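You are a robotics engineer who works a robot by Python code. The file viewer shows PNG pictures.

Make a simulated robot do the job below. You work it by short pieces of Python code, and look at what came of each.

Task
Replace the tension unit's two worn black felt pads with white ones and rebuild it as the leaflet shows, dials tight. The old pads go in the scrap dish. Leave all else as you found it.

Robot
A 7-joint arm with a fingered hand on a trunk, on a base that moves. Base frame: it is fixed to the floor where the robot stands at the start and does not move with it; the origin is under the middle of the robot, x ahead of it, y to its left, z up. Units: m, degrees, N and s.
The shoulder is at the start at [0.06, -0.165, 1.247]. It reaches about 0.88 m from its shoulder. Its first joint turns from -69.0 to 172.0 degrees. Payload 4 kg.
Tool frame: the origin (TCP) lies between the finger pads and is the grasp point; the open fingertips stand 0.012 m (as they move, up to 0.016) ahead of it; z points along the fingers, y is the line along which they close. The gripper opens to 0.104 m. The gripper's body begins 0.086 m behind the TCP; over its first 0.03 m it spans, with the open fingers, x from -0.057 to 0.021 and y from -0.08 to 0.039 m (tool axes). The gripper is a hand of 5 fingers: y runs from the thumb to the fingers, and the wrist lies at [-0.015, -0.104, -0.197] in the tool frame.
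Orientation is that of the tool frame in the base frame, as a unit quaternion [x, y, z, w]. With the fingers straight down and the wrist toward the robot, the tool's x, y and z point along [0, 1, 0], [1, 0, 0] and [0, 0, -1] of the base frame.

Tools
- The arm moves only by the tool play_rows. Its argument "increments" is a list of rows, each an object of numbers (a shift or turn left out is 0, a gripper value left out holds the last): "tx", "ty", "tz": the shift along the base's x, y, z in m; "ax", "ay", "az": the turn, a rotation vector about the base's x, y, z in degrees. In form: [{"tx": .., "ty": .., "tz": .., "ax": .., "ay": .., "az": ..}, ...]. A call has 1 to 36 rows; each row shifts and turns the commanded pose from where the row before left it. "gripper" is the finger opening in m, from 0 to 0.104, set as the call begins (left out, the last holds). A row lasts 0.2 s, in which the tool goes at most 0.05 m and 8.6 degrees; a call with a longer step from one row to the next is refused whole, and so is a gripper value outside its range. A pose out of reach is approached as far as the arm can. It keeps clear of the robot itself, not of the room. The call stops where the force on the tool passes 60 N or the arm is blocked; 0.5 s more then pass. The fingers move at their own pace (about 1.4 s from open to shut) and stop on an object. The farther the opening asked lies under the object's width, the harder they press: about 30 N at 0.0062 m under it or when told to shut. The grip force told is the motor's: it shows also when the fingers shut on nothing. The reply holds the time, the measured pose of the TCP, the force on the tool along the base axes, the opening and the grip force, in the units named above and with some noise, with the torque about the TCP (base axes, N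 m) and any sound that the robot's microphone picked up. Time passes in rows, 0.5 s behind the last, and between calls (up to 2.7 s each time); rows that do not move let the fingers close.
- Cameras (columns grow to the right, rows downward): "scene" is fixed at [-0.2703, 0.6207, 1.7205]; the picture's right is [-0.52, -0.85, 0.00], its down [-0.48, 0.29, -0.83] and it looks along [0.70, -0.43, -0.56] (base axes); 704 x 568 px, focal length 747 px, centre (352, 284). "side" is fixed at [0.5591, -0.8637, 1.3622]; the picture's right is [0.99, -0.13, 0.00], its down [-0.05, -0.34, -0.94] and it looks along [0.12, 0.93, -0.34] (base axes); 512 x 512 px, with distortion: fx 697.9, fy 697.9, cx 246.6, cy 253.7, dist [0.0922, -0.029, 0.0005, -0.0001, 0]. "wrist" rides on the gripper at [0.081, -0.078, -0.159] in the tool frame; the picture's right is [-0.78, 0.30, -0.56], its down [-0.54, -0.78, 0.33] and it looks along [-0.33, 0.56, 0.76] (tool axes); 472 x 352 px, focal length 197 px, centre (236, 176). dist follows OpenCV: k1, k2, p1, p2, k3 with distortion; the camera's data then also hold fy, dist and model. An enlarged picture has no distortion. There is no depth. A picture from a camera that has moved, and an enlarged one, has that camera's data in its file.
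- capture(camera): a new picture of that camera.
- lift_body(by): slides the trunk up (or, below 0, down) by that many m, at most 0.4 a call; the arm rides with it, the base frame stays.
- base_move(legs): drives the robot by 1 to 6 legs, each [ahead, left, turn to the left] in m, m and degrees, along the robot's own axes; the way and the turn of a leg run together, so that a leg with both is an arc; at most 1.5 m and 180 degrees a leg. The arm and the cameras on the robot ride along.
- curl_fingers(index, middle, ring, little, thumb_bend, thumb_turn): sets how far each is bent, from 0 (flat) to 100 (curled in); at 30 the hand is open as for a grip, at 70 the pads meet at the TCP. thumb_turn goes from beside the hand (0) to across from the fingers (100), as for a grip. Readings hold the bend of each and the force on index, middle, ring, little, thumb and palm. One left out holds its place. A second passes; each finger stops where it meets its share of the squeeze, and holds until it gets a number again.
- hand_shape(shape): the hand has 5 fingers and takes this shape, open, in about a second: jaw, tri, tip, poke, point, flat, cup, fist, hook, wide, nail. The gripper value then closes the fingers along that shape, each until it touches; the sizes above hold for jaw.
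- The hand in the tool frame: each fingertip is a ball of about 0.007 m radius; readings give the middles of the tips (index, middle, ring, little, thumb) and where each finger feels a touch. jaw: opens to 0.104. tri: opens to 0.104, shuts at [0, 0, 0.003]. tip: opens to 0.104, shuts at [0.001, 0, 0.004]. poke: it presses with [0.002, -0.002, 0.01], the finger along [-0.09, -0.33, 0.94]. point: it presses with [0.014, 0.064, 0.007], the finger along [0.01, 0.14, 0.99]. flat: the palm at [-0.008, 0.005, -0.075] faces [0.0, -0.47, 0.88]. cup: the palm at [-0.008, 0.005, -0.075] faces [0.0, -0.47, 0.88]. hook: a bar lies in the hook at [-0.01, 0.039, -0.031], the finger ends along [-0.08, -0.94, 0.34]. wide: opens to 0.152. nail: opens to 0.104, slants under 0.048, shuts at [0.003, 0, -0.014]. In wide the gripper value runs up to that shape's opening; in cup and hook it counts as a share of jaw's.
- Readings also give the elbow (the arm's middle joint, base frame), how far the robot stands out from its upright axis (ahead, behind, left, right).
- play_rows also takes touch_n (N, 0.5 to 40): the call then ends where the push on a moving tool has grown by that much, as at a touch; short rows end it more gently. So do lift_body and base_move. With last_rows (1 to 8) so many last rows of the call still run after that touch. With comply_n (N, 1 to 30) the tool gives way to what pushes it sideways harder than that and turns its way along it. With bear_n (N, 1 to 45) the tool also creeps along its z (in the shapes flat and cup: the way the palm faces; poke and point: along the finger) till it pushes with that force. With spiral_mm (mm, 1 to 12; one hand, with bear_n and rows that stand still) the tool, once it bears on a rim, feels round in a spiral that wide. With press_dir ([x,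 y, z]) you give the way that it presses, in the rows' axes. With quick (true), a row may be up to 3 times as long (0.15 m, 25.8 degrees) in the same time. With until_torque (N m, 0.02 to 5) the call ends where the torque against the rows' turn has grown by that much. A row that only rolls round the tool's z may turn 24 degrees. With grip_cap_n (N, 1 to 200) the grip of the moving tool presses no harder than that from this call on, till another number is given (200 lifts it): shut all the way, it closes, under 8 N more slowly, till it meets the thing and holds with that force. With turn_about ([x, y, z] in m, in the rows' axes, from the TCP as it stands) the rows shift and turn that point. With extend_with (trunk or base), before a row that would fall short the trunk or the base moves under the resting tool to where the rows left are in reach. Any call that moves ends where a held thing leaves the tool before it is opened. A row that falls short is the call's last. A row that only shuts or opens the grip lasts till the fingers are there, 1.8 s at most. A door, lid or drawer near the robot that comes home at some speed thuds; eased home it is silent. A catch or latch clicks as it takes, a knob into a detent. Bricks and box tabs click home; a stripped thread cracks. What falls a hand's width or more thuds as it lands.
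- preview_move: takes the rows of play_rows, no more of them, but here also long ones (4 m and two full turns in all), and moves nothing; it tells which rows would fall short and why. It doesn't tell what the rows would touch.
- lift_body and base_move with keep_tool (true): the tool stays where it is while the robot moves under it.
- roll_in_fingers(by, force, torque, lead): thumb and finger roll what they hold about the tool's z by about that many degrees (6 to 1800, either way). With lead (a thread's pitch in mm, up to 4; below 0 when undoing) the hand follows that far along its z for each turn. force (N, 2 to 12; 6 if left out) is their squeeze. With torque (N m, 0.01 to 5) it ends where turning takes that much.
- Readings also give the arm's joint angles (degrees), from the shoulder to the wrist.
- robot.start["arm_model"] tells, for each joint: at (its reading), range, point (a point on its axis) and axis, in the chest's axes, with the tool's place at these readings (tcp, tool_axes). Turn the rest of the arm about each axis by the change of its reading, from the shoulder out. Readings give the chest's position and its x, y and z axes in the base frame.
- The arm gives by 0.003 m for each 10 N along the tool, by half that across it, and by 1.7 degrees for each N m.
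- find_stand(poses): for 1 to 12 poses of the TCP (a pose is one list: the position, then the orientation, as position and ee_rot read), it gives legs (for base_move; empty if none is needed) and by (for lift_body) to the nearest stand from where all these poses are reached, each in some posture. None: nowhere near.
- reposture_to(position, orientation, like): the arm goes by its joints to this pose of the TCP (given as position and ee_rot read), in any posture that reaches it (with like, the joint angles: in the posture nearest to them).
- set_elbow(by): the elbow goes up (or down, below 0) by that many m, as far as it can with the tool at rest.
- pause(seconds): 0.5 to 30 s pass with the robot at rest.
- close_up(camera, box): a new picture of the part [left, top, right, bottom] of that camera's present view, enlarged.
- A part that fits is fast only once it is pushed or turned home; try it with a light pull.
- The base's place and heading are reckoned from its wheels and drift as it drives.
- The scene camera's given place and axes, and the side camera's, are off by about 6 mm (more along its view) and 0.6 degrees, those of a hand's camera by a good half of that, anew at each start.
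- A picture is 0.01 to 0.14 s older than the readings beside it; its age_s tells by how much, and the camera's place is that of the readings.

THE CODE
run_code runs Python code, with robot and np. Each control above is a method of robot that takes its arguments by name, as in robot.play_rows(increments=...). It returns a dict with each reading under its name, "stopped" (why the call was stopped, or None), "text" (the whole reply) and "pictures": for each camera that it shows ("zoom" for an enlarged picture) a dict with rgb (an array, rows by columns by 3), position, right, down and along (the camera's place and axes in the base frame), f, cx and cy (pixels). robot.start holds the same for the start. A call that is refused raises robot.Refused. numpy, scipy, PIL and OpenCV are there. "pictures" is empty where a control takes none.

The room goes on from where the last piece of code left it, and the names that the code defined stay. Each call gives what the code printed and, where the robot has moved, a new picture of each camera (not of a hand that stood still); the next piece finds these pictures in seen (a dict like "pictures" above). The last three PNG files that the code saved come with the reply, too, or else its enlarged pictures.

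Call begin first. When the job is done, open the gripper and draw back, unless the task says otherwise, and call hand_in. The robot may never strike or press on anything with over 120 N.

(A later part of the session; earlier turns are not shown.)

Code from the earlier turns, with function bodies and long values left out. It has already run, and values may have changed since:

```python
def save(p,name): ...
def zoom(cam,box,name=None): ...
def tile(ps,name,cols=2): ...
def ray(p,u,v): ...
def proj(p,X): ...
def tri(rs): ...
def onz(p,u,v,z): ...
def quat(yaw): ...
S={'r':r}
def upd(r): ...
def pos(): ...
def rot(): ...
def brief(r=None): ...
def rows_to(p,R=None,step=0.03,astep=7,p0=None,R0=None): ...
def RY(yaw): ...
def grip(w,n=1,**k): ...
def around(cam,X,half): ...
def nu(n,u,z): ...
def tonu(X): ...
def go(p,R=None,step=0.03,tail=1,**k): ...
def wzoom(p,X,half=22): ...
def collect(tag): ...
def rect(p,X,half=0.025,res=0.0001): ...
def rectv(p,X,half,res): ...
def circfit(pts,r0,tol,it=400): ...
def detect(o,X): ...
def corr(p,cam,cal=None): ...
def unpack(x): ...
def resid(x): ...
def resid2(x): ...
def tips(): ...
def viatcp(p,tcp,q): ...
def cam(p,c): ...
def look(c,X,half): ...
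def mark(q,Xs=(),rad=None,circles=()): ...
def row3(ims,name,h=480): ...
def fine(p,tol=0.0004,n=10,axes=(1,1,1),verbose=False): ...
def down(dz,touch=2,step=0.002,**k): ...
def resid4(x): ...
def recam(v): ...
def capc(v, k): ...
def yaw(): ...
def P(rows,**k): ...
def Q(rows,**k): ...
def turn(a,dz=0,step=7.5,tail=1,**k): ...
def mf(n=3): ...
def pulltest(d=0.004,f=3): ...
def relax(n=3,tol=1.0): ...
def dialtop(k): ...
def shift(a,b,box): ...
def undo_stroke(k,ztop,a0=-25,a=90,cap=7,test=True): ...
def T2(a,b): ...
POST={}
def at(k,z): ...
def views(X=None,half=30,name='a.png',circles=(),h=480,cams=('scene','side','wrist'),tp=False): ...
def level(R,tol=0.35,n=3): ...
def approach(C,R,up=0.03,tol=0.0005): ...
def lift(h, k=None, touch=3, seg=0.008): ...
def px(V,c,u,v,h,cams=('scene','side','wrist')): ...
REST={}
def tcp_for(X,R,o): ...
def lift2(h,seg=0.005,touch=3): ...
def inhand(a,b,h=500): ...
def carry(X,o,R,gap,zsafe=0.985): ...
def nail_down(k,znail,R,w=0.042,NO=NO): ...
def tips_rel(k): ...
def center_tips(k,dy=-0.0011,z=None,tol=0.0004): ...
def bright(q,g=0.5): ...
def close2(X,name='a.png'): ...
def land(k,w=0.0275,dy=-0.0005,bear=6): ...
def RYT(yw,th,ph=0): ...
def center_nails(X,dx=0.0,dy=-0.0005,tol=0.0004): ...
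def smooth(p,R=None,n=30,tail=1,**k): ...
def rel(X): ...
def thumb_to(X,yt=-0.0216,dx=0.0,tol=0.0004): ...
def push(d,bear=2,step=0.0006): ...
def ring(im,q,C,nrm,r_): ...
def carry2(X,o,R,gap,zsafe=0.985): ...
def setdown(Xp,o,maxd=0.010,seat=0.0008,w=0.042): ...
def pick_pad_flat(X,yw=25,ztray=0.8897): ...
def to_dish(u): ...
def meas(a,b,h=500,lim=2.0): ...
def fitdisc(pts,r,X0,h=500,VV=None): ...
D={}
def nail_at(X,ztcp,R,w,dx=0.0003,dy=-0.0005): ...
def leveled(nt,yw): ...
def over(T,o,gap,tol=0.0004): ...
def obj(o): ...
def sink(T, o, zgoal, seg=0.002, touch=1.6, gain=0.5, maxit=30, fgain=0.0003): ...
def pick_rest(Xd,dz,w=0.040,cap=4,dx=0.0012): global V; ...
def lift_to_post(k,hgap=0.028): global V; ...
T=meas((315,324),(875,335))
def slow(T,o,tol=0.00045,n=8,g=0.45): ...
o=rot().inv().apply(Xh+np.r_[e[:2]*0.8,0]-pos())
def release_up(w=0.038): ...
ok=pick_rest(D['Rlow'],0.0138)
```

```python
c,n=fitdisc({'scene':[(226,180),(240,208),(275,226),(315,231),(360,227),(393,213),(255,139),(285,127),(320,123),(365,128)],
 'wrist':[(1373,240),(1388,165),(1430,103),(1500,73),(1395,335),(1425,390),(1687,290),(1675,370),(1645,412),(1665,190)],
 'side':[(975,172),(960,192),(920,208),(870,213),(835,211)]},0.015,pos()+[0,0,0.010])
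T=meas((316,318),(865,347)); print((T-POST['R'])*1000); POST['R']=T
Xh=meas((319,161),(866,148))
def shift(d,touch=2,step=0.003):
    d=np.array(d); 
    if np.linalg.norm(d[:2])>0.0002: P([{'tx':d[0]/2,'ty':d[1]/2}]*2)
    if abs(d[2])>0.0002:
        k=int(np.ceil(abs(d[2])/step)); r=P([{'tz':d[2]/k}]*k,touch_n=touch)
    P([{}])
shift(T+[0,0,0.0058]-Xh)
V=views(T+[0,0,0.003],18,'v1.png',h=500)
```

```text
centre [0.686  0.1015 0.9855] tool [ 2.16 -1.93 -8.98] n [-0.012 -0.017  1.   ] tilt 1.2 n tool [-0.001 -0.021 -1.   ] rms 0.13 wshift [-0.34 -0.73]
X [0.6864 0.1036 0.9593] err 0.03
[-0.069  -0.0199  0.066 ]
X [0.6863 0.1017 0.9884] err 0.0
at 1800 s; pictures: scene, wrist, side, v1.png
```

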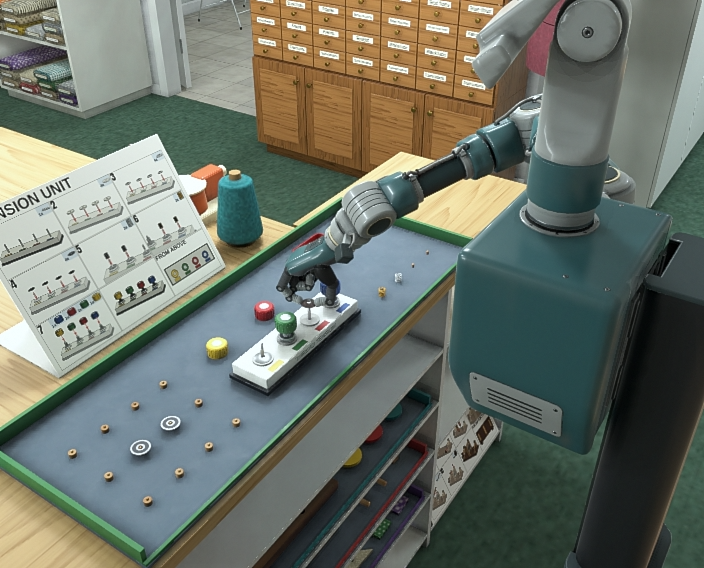

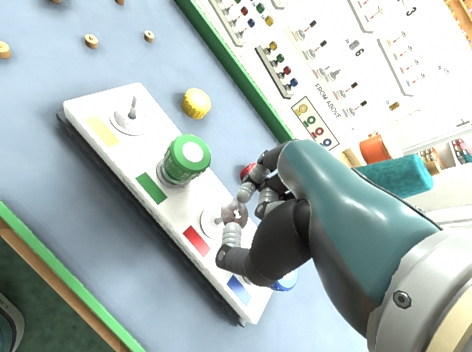

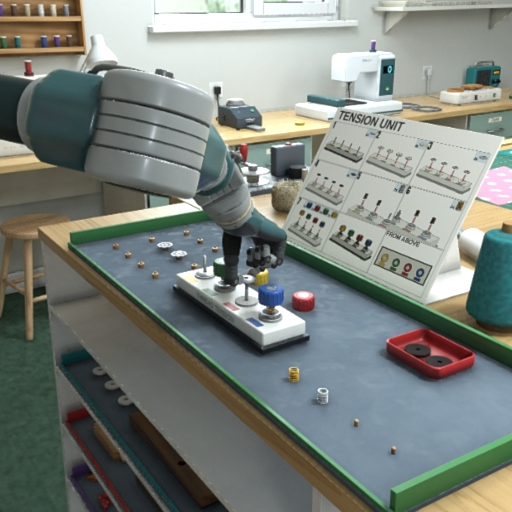

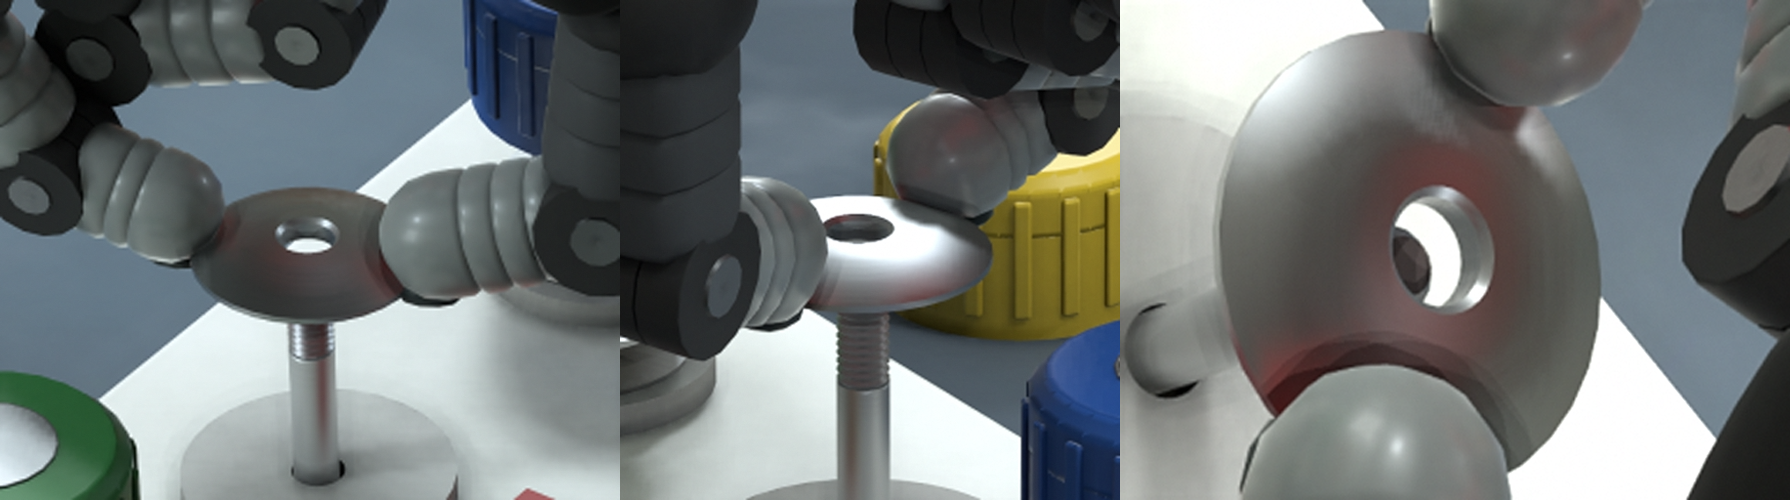

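```python
def thread_on(Xh,T,zgoal,k):
    global V,o
    e=T-Xh; print('offset',(-e*1000).round(2)); assert np.linalg.norm(e[:2])<0.002
    o=rot().inv().apply(Xh-pos())
    if np.linalg.norm(e[:2])>0.0003: P([{'tx':e[0]*0.4,'ty':e[1]*0.4}]*2+[{}])
    ok=sink(T,o,T[2]-0.004,gain=0,fgain=0.0004); print(ok); brief()
    V=views(T,20,'v0.png',h=400)
    if ok:
        ok=sink(T,o,zgoal,seg=0.004,gain=0.0,fgain=0.0004); print(ok); brief(); print(S['r'].get('touch'), obj(o))
        V=views(at(k,0.936),26,'v1.png',h=500)
    return ok
Xh=meas((307,235),(859,228))
thread_on(Xh,T,0.9325,'R')
```

```text
X [0.686  0.1041 0.9643] err 0.01
offset [-0.39  0.5   4.98]
[-0.2  2.5  4.7] [-0.3  0.1  0.5]  | [0.  1.2 2.3] [-0.3 -0.6  0. ]  | [1.7 0.1 1.4] [-1.6 -1.   0.3]  | [-0.6  0.2 -1.3] [0.3 0.1 0.2]  | [ 1.7 -1.6 -4.6] [ 0.4 -0.1  0. ]  | True
p [0.6905 0.1014 0.9409] F [0.4, 0.8, 0.2] T [-0.02, -0.01, 0.01] w 0.0189 g 4.1 ff [13.2, 0.0, 0.0, 0.1, 12.4, 0.1] tips [0.0022, 0.0158, -0.0133] [0.0029, -0.0198, -0.0153]
[-1.2 -0.3 -6.6] [ 1.1 -0.3 -0.1]  | [-0.8 -0.4 -9.1] [0.2 0.9 0.7] S | [  0.3  -0.3 -13.2] [-0.2 -0.1 -0.2]  | [ -0.3   0.7 -18.3] [ 0.3  0.4 -0.4]  | [ -0.3  -0.2 -21.4] [ 0.2 -0.8  0.1]  | [ -0.5   0.7 -24.9] [ 1.  -2.1  0.4]  | [  0.9  -0.3 -25.2] [-1.3  0.7  0.8] S | True
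p [0.6899 0.1027 0.9186] F [1.3, 1.6, 1.3] T [0.02, 0.01, -0.01] w 0.0187 g 3.7 ff [16.0, 0.0, 0.0, 0.0, 12.8, 0.0] tips [0.0025, 0.016, -0.0129] [0.0031, -0.0189, -0.0152]
[[0.0011, 0.0132, -0.0073], None, None, None, [0.0045, -0.0142, -0.008]] [0.6869 0.1029 0.9324]
at 1825 s; pictures: scene, wrist, side, v0.png, v1.png
```

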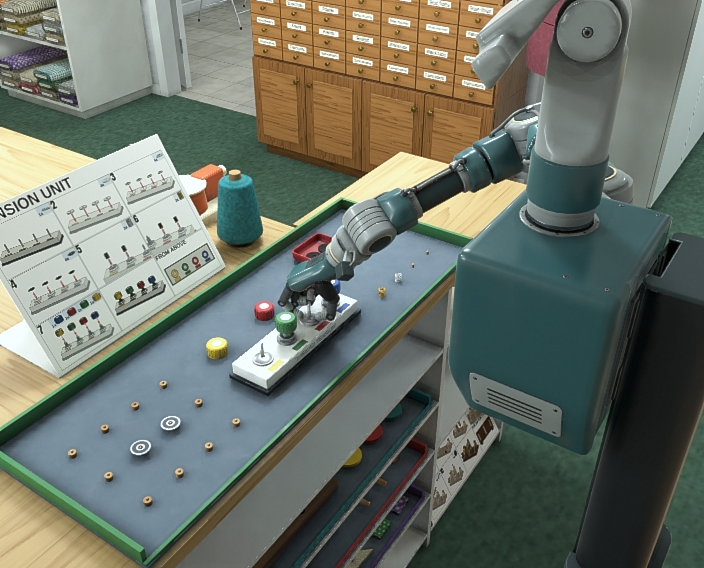

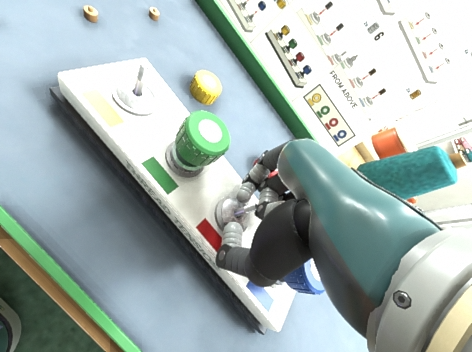

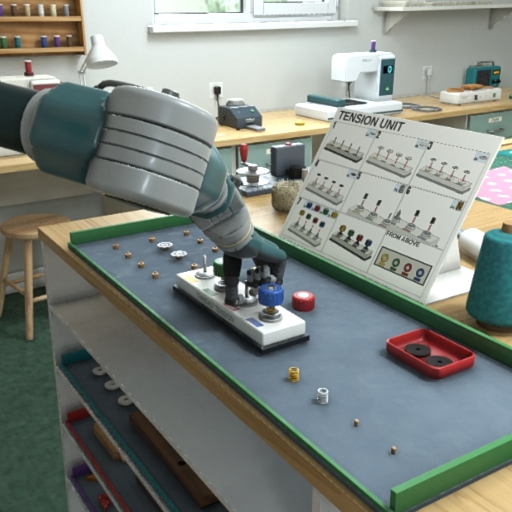

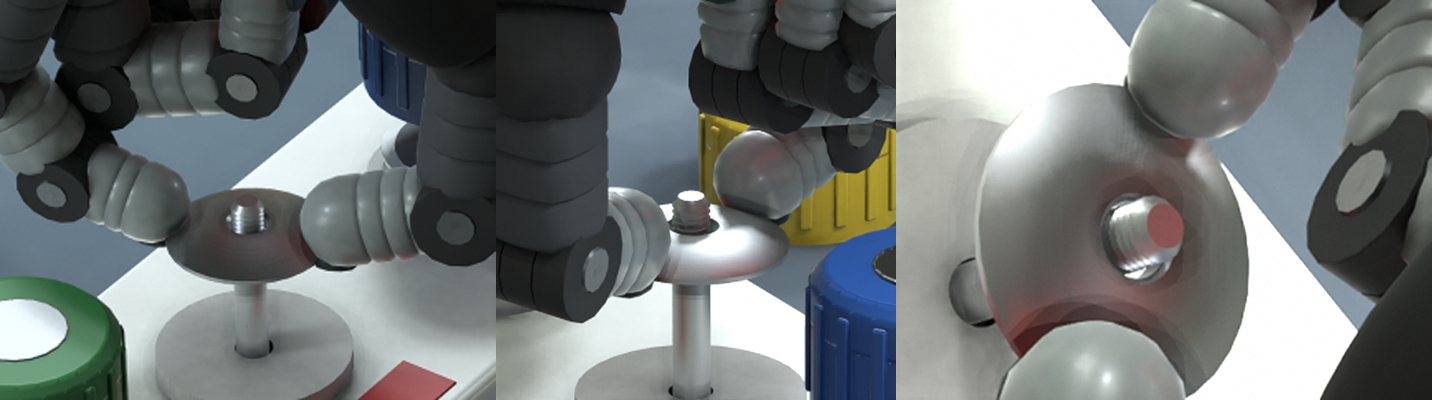

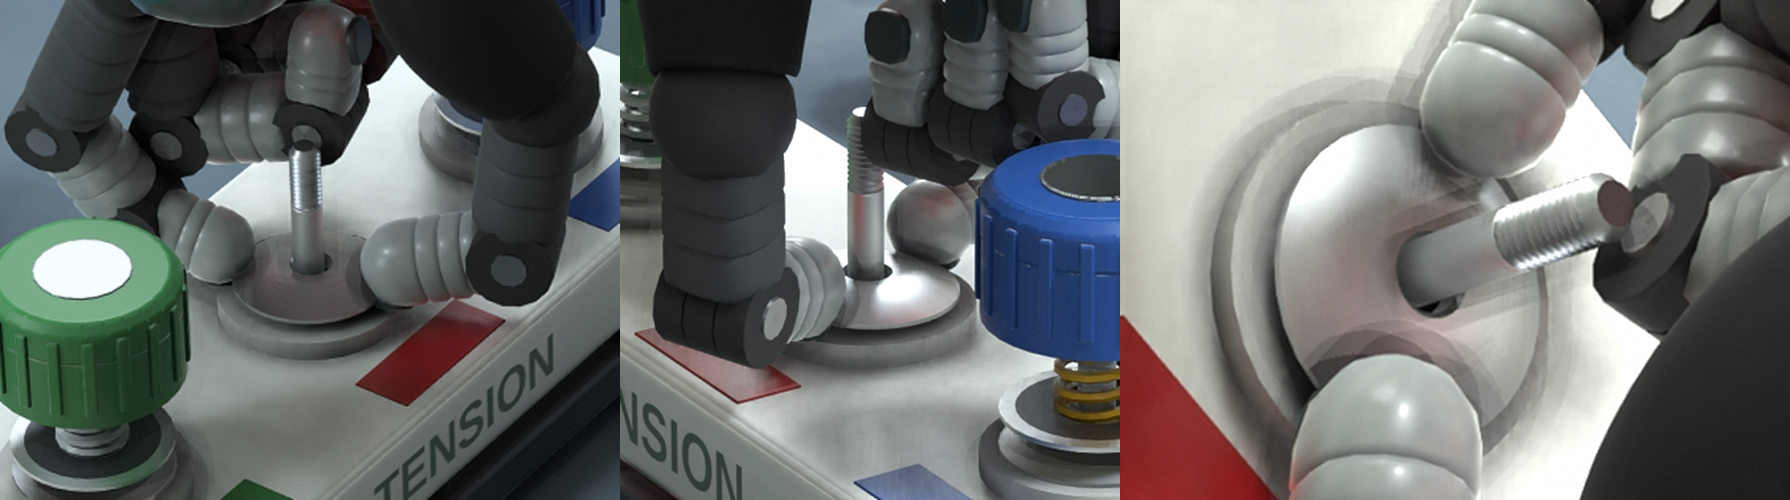

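```python
P([{'tz':0.001},{}]); grip(0.038,3); brief()
V=views(at('R',0.934),26,'v0.png',h=450)
if max(S['r']['finger forces'])<0.6:
    release_up()
    R=RYT(45,0); C=tcp_for(np.r_[REST[6][:2],1.0],R,[0.002,-0.0008,-0.008])
    smooth(np.r_[C[:2],0.995],R,n=30)
    Vy=views(at('R',0.935),24,'v2.png',h=450,cams=('scene','side'))
    V=views(REST[6],22,'v1.png',h=500)
```

```text
p [0.6892 0.1025 0.9201] F [0.6, 0.3, -0.5] T [-0.01, 0.0, 0.03] w 0.0374 g 0.0 ff [0.1, 0.0, 0.1, 0.0, 0.0, 0.0] tips [0.0014, 0.0266, -0.0134] [0.0012, -0.0266, -0.0157]
p [0.6892 0.1025 0.9201] F [0.5, -0.2, -0.4] T [0.0, -0.01, 0.0] w 0.0374 g 0.1 ff [0.0, 0.1, 0.0, 0.0, 0.0, 0.1] tips [0.0014, 0.0266, -0.0134] [0.0012, -0.0266, -0.0157]
at 1839 s; pictures: scene, wrist, side, v0.png, v2.png, v1.png
```

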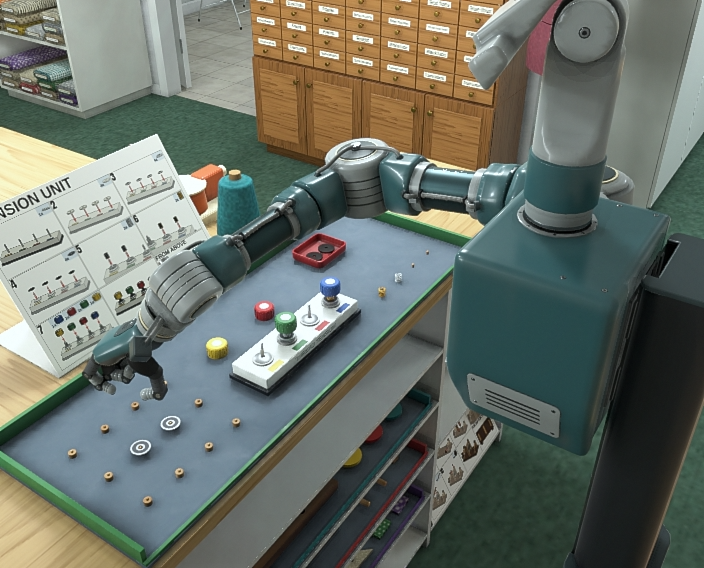

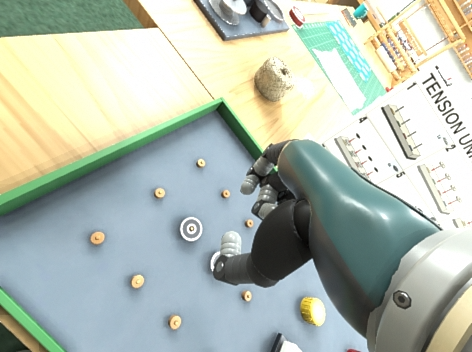

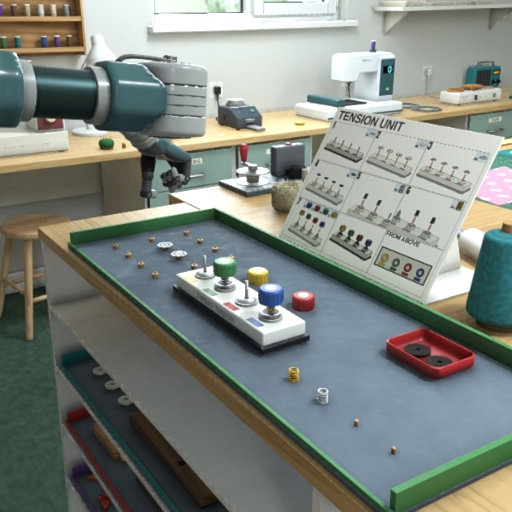

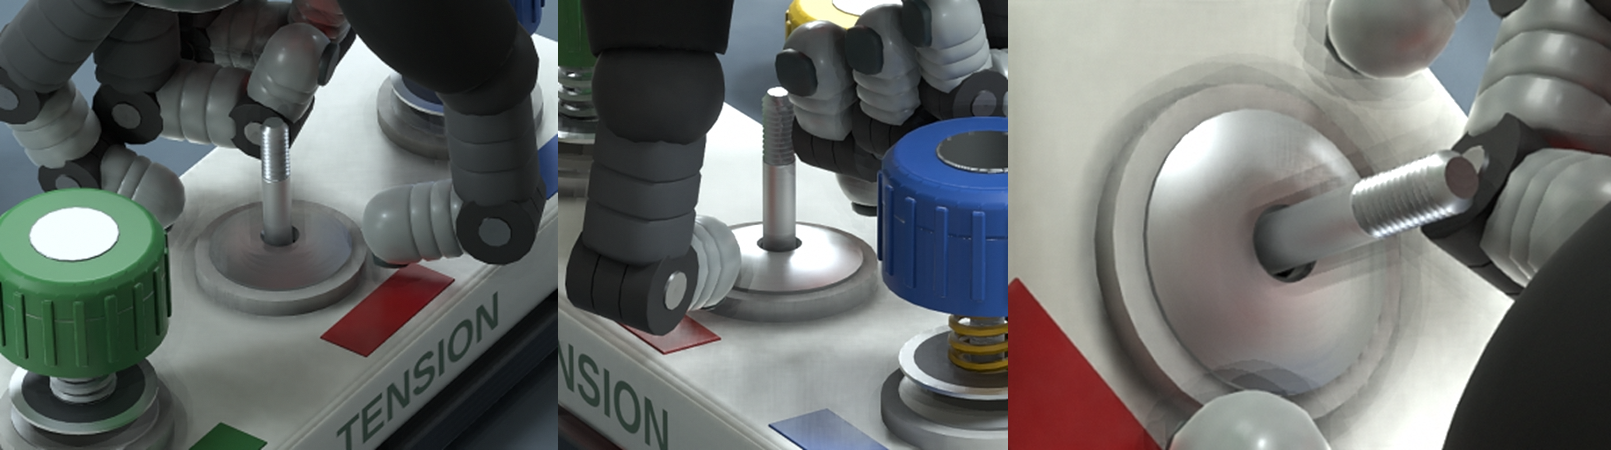

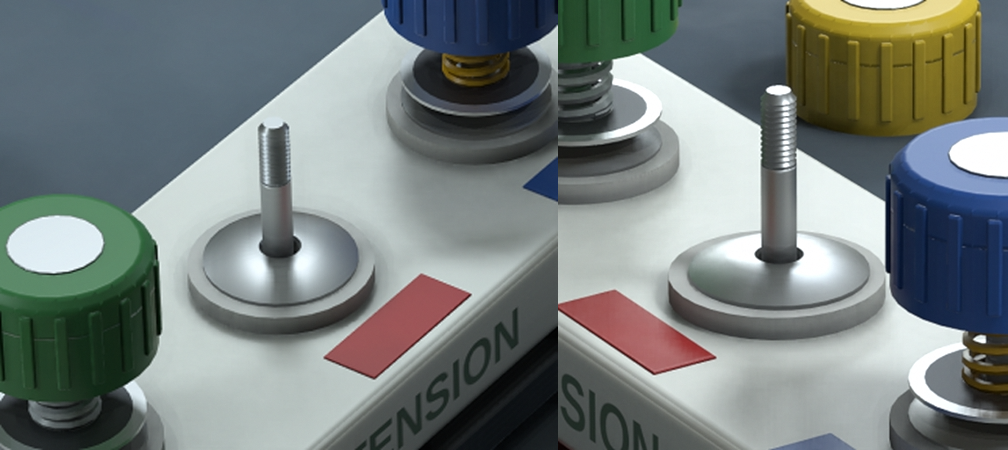

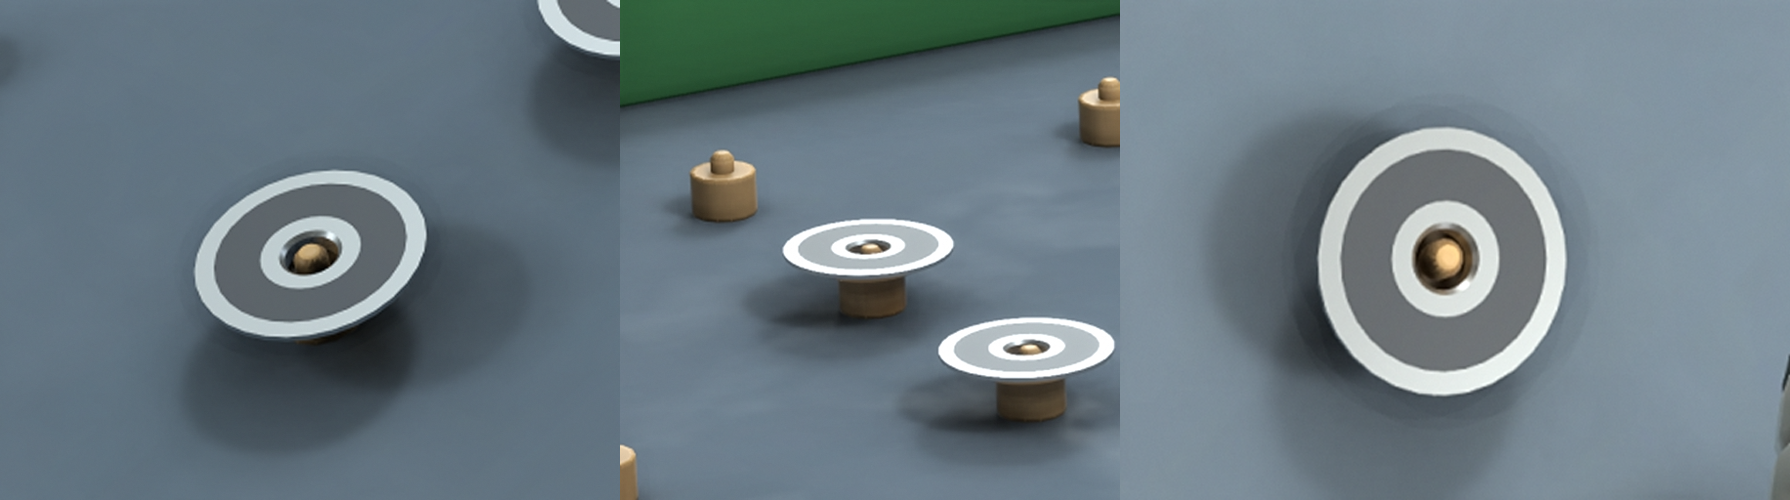

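```python
Xd=meas((311,252),(868,247))
ok=pick_rest(Xd,0.0103)
```

```text
X [0.5749 0.4609 0.9004] err 0.85
[array([-1.5, 27.7, -4.1]), array([ -1.8, -27. ,  -4.8])] [0.5775 0.4592 0.8903]
p [0.5776 0.4589 0.8904] F [1.2, -0.1, 1.7] T [0.03, 0.01, 0.0] w 0.0212 g 4.0 ff [7.5, 0.0, 0.1, 0.0, 5.1, 0.1] tips [0.0033, 0.0181, -0.0136] [0.0027, -0.02, -0.0137]
[[0.001, 0.0129, -0.0085], None, None, None, [0.0075, -0.0165, -0.0083]]
at 1868 s; pictures: scene, wrist, side, v2.png, v0.png
```

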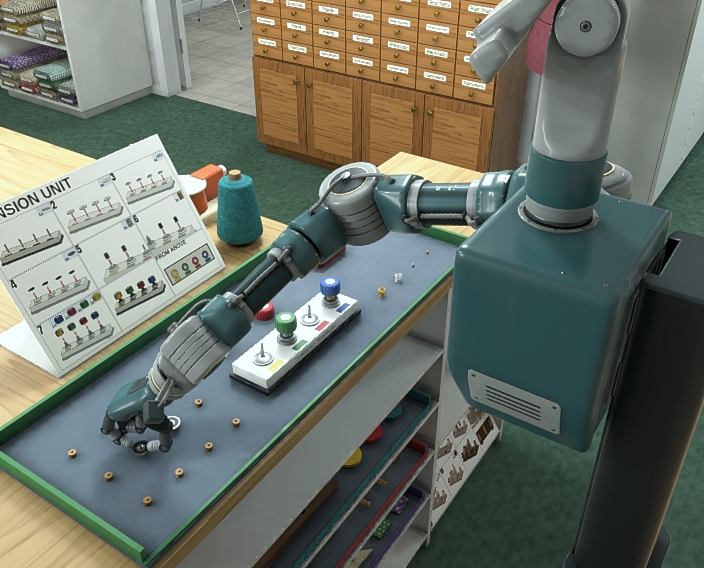

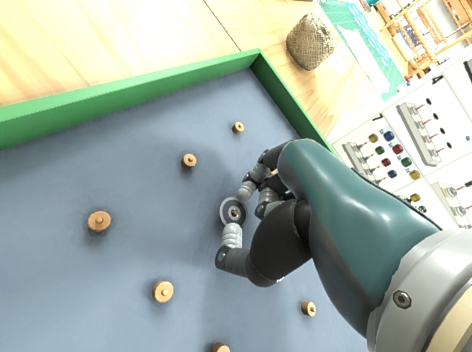

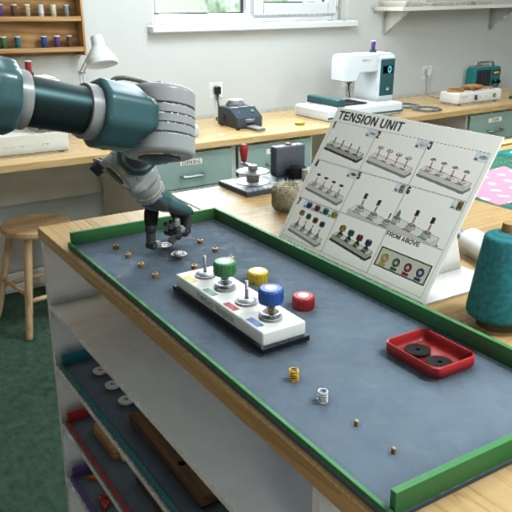

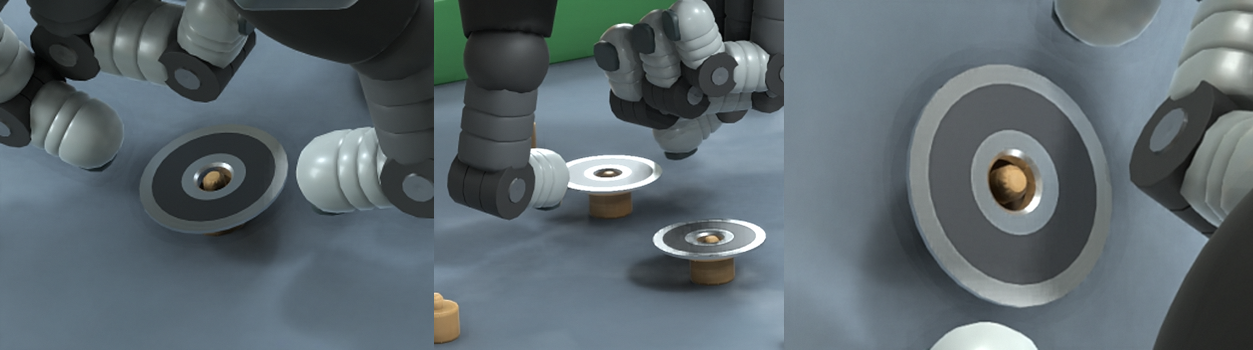

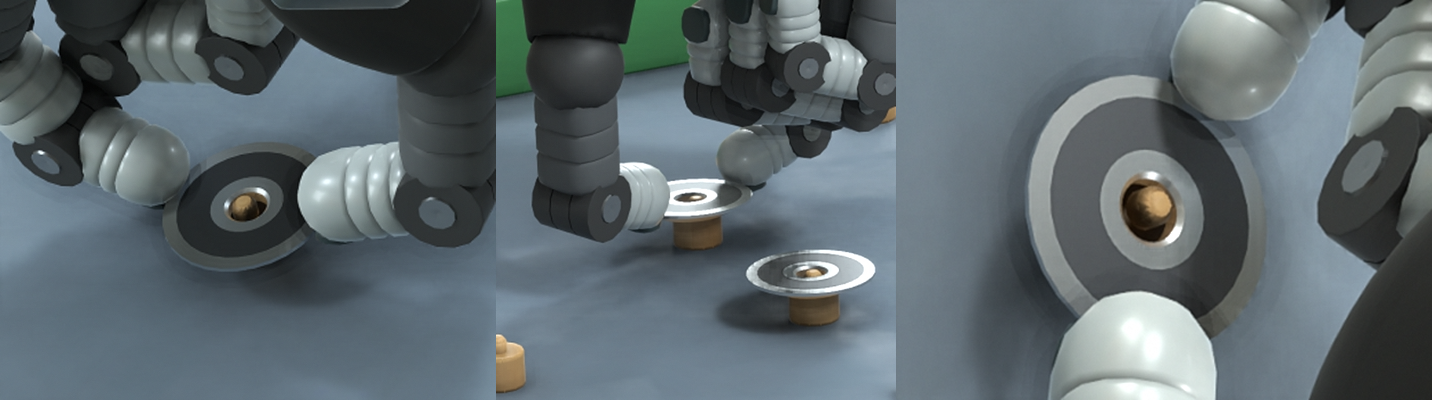

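```python
P([{'tz':0.0007}]*4+[{}]*5); brief(); print(S['r'].get('touch'))
V=views(Xd+[0,0,0.002],22,'v1.png',h=500)
```

```text
p [0.5776 0.4598 0.8929] F [0.1, -0.5, 0.5] T [0.02, 0.03, 0.01] w 0.0207 g 3.5 ff [6.2, 0.0, 0.0, 0.1, 4.9, 0.1] tips [0.0028, 0.0169, -0.0131] [0.0031, -0.0205, -0.015]
[[0.0009, 0.0129, -0.008], None, None, None, [0.004, -0.0149, -0.0086]]
at 1869 s; pictures: scene, wrist, side, v1.png
```

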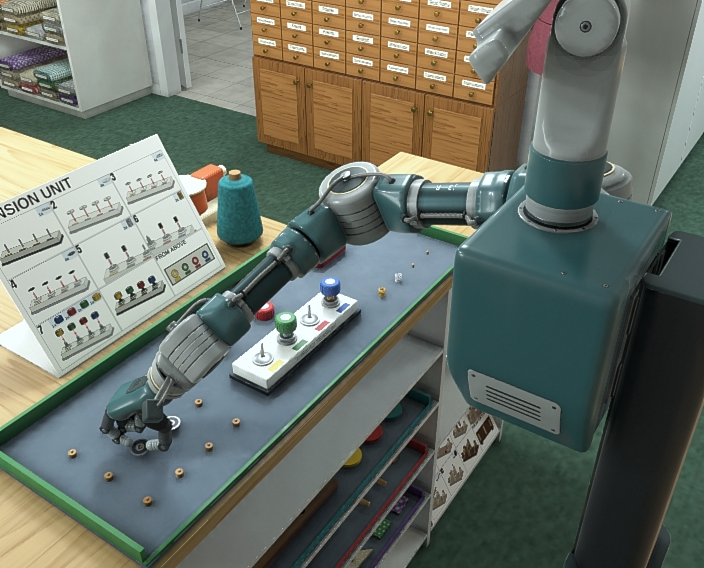

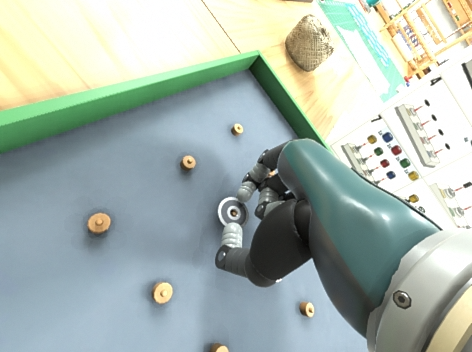

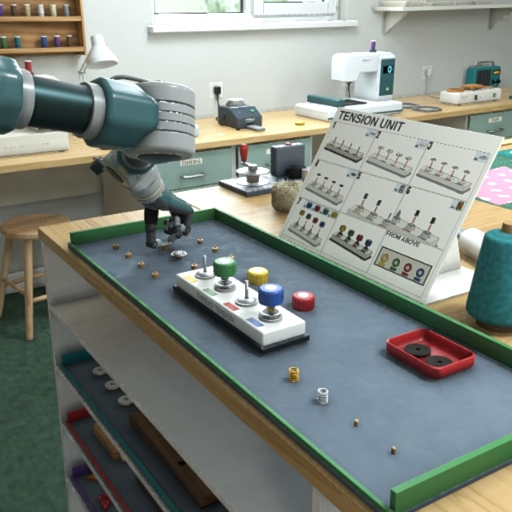

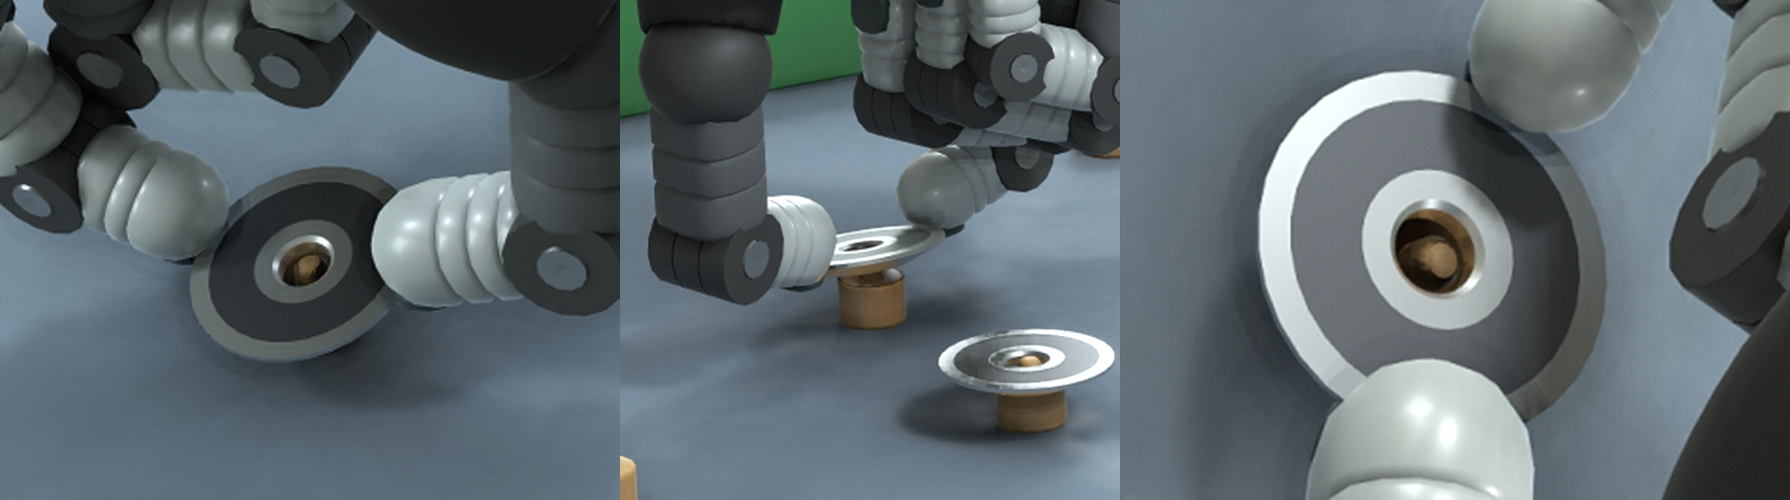

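```python
c,n=fitdisc({'scene':[(191,290),(205,335),(250,358),(290,360),(340,346),(385,308),(235,200),(280,173),(330,166),(380,178)],
 'wrist':[(1259,230),(1280,135),(1340,82),(1400,71),(1285,330),(1330,390),(1606,280),(1590,370),(1550,408),(1585,180)],
 'side':[(942,236),(900,228),(860,231),(900,256),(860,264)]},0.015,pos()+[0,0,0.010])
o=inhand((305,262),(865,245))
P([{}]*10); brief(); V=views(Xd+[0,0,0.002],22,'v1.png',h=500)
```

```text
centre [0.5747 0.4621 0.902 ] tool [ 3.75 -0.49 -9.11] n [-0.145  0.154  0.977] tilt 12.2 n tool [ 0.218  0.001 -0.976] rms 0.25 wshift [-1.37 -0.61]
in hand [ 3.87 -0.96 -9.37] err 0.04
p [0.5777 0.4597 0.8929] F [-0.1, -0.2, -0.2] T [0.03, 0.03, -0.01] w 0.021 g 4.3 ff [7.7, 0.0, 0.0, 0.1, 5.7, 0.0] tips [0.0028, 0.0169, -0.0131] [0.0024, -0.0197, -0.0162]
at 1872 s; pictures: scene, wrist, side, v1.png
```

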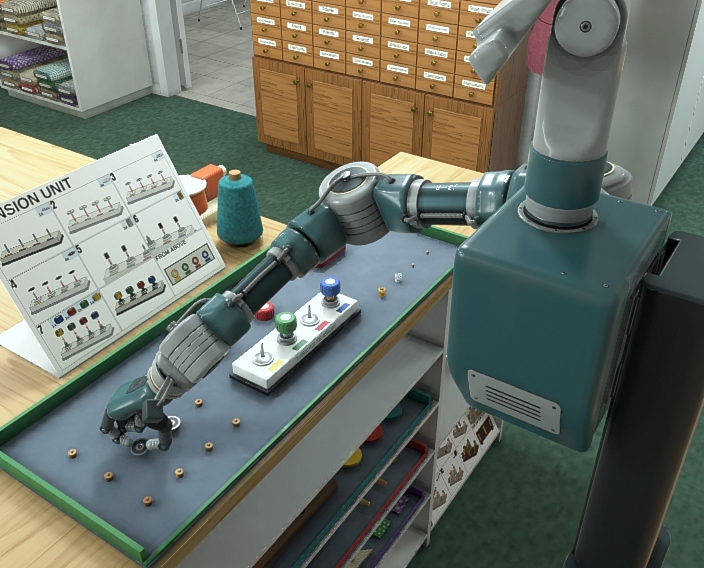

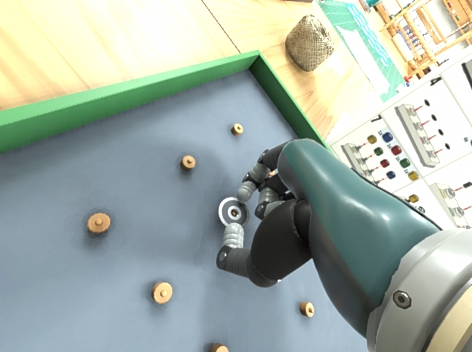

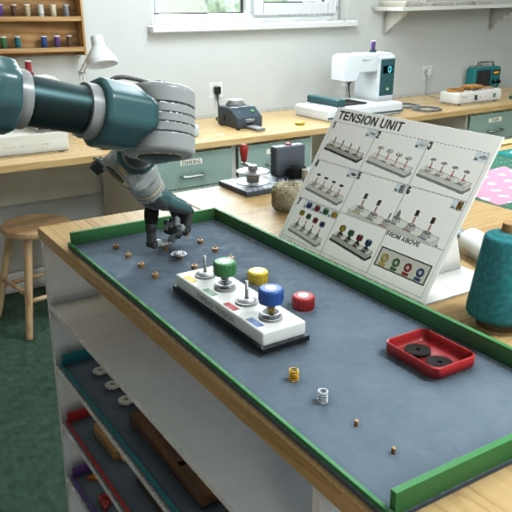

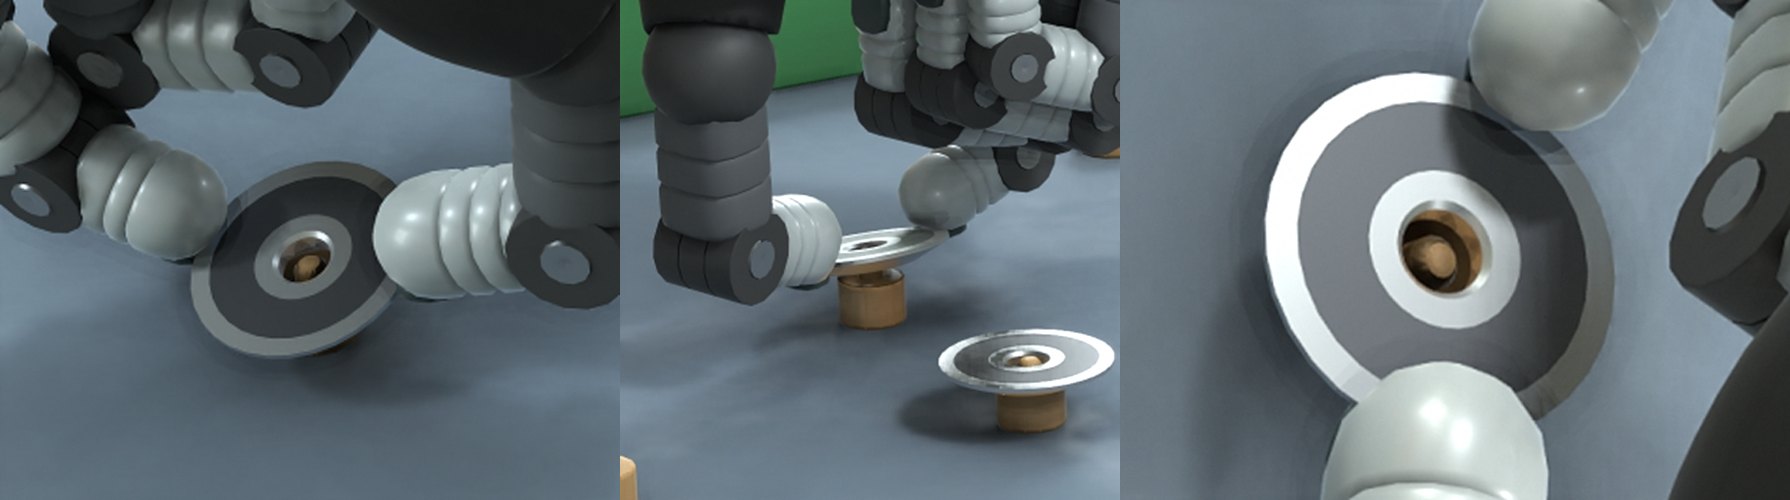

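```python
c0=obj(o)
P([{'tz':-0.0007}]*4+[{}]); grip(0.038,3); brief()
V=views(Xd,22,'v1.png',h=500)
```

```text
p [0.5758 0.4592 0.8904] F [-0.5, 0.7, 0.1] T [-0.03, 0.01, -0.01] w 0.038 g 0.0 ff [0.1, 0.0, 0.1, 0.1, 0.0, 0.1] tips [0.0009, 0.0258, -0.0145] [0.0023, -0.027, -0.0145]
at 1874 s; pictures: scene, wrist, side, v1.png
```

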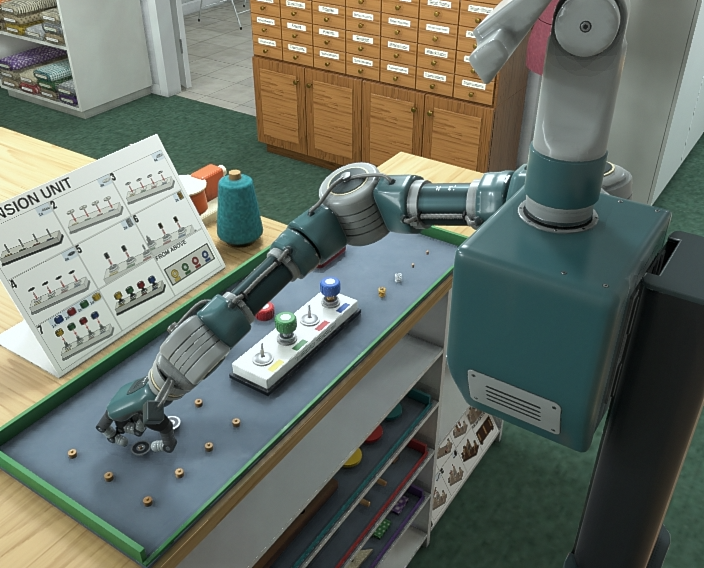

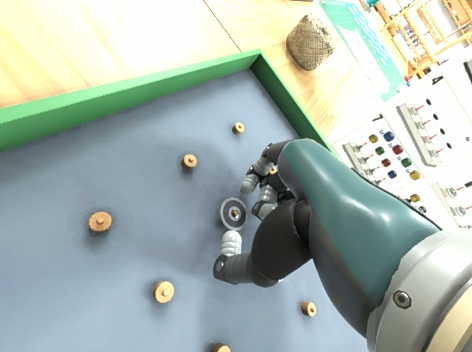

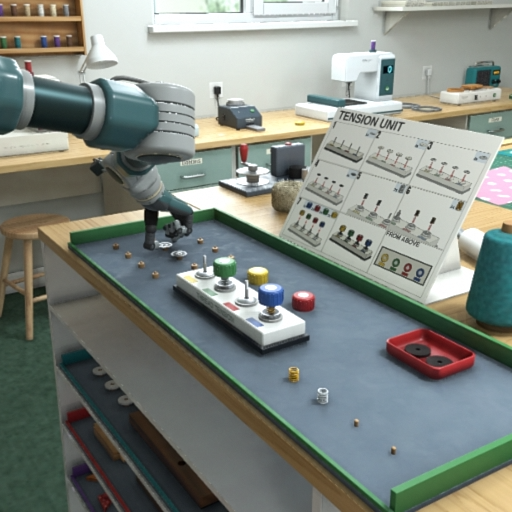

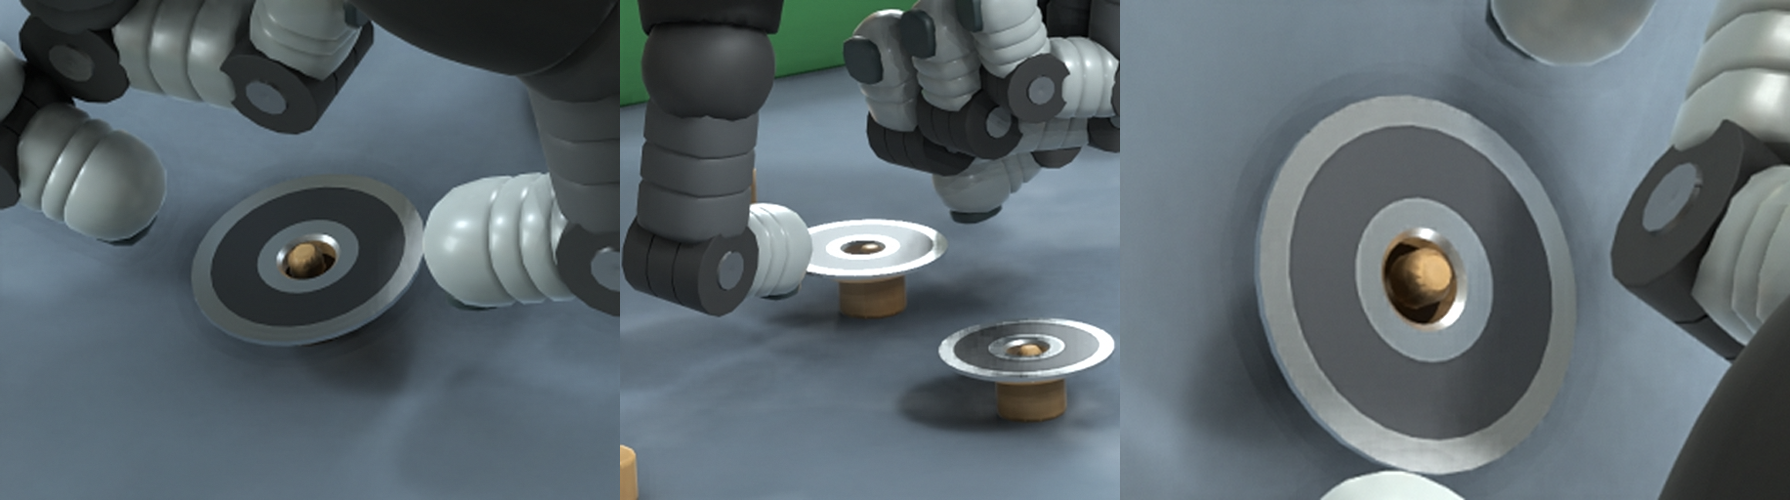

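```python
def wtool(uv,zt,h=500):
    o_,d_=ray(*px(V,'wrist',*uv,h)); o_=rot().inv().apply(o_-pos()); d_=rot().inv().apply(d_)
    q=o_+d_*(zt-o_[2])/d_[2]; print('wrist tool',(q*1000).round(2)); return q
Xd=meas((307,256),(863,247))
q=wtool((1424,279),-0.010)
d=rot().apply([q[0]-0.0022,q[1]+0.0020,0]); print(d*1000)
P([{'tx':d[0]/2,'ty':d[1]/2,'tz':-0.0002}]*2+[{}])
V=views(Xd,22,'v2.png',h=500)
r=P([{}]*10,gripper=0.0,grip_cap_n=4); brief(); print(S['r'].get('touch'))
P([{'tz':0.0007}]*4+[{}]*5); brief(); print(S['r'].get('touch'))
V=views(Xd+[0,0,0.002],22,'v1.png',h=500)
```

```text
X [0.5741 0.4609 0.9005] err 0.87
wrist tool [  3.78  -2.68 -10.  ]
[-1.5958  0.6335  0.0138]
p [0.5755 0.4594 0.89  ] F [2.0, 1.1, 2.0] T [0.02, 0.02, -0.02] w 0.0219 g 3.7 ff [5.3, 0.0, 0.0, 0.0, 3.8, 0.0] tips [0.0027, 0.0183, -0.0129] [0.0016, -0.0203, -0.0146]
[[0.0022, 0.0131, -0.0089], None, None, None, [0.004, -0.0152, -0.0088]]
p [0.5757 0.4585 0.8921] F [0.9, 1.0, -0.7] T [-0.01, 0.0, 0.0] w 0.0219 g 3.9 ff [5.3, 0.0, 0.0, 0.0, 4.1, 0.0] tips [0.0027, 0.0183, -0.0129] [0.0035, -0.0202, -0.0152]
[[0.0011, 0.0136, -0.0084], None, None, None, [0.0056, -0.0152, -0.0087]]
at 1880 s; pictures: scene, wrist, side, v2.png, v1.png
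```

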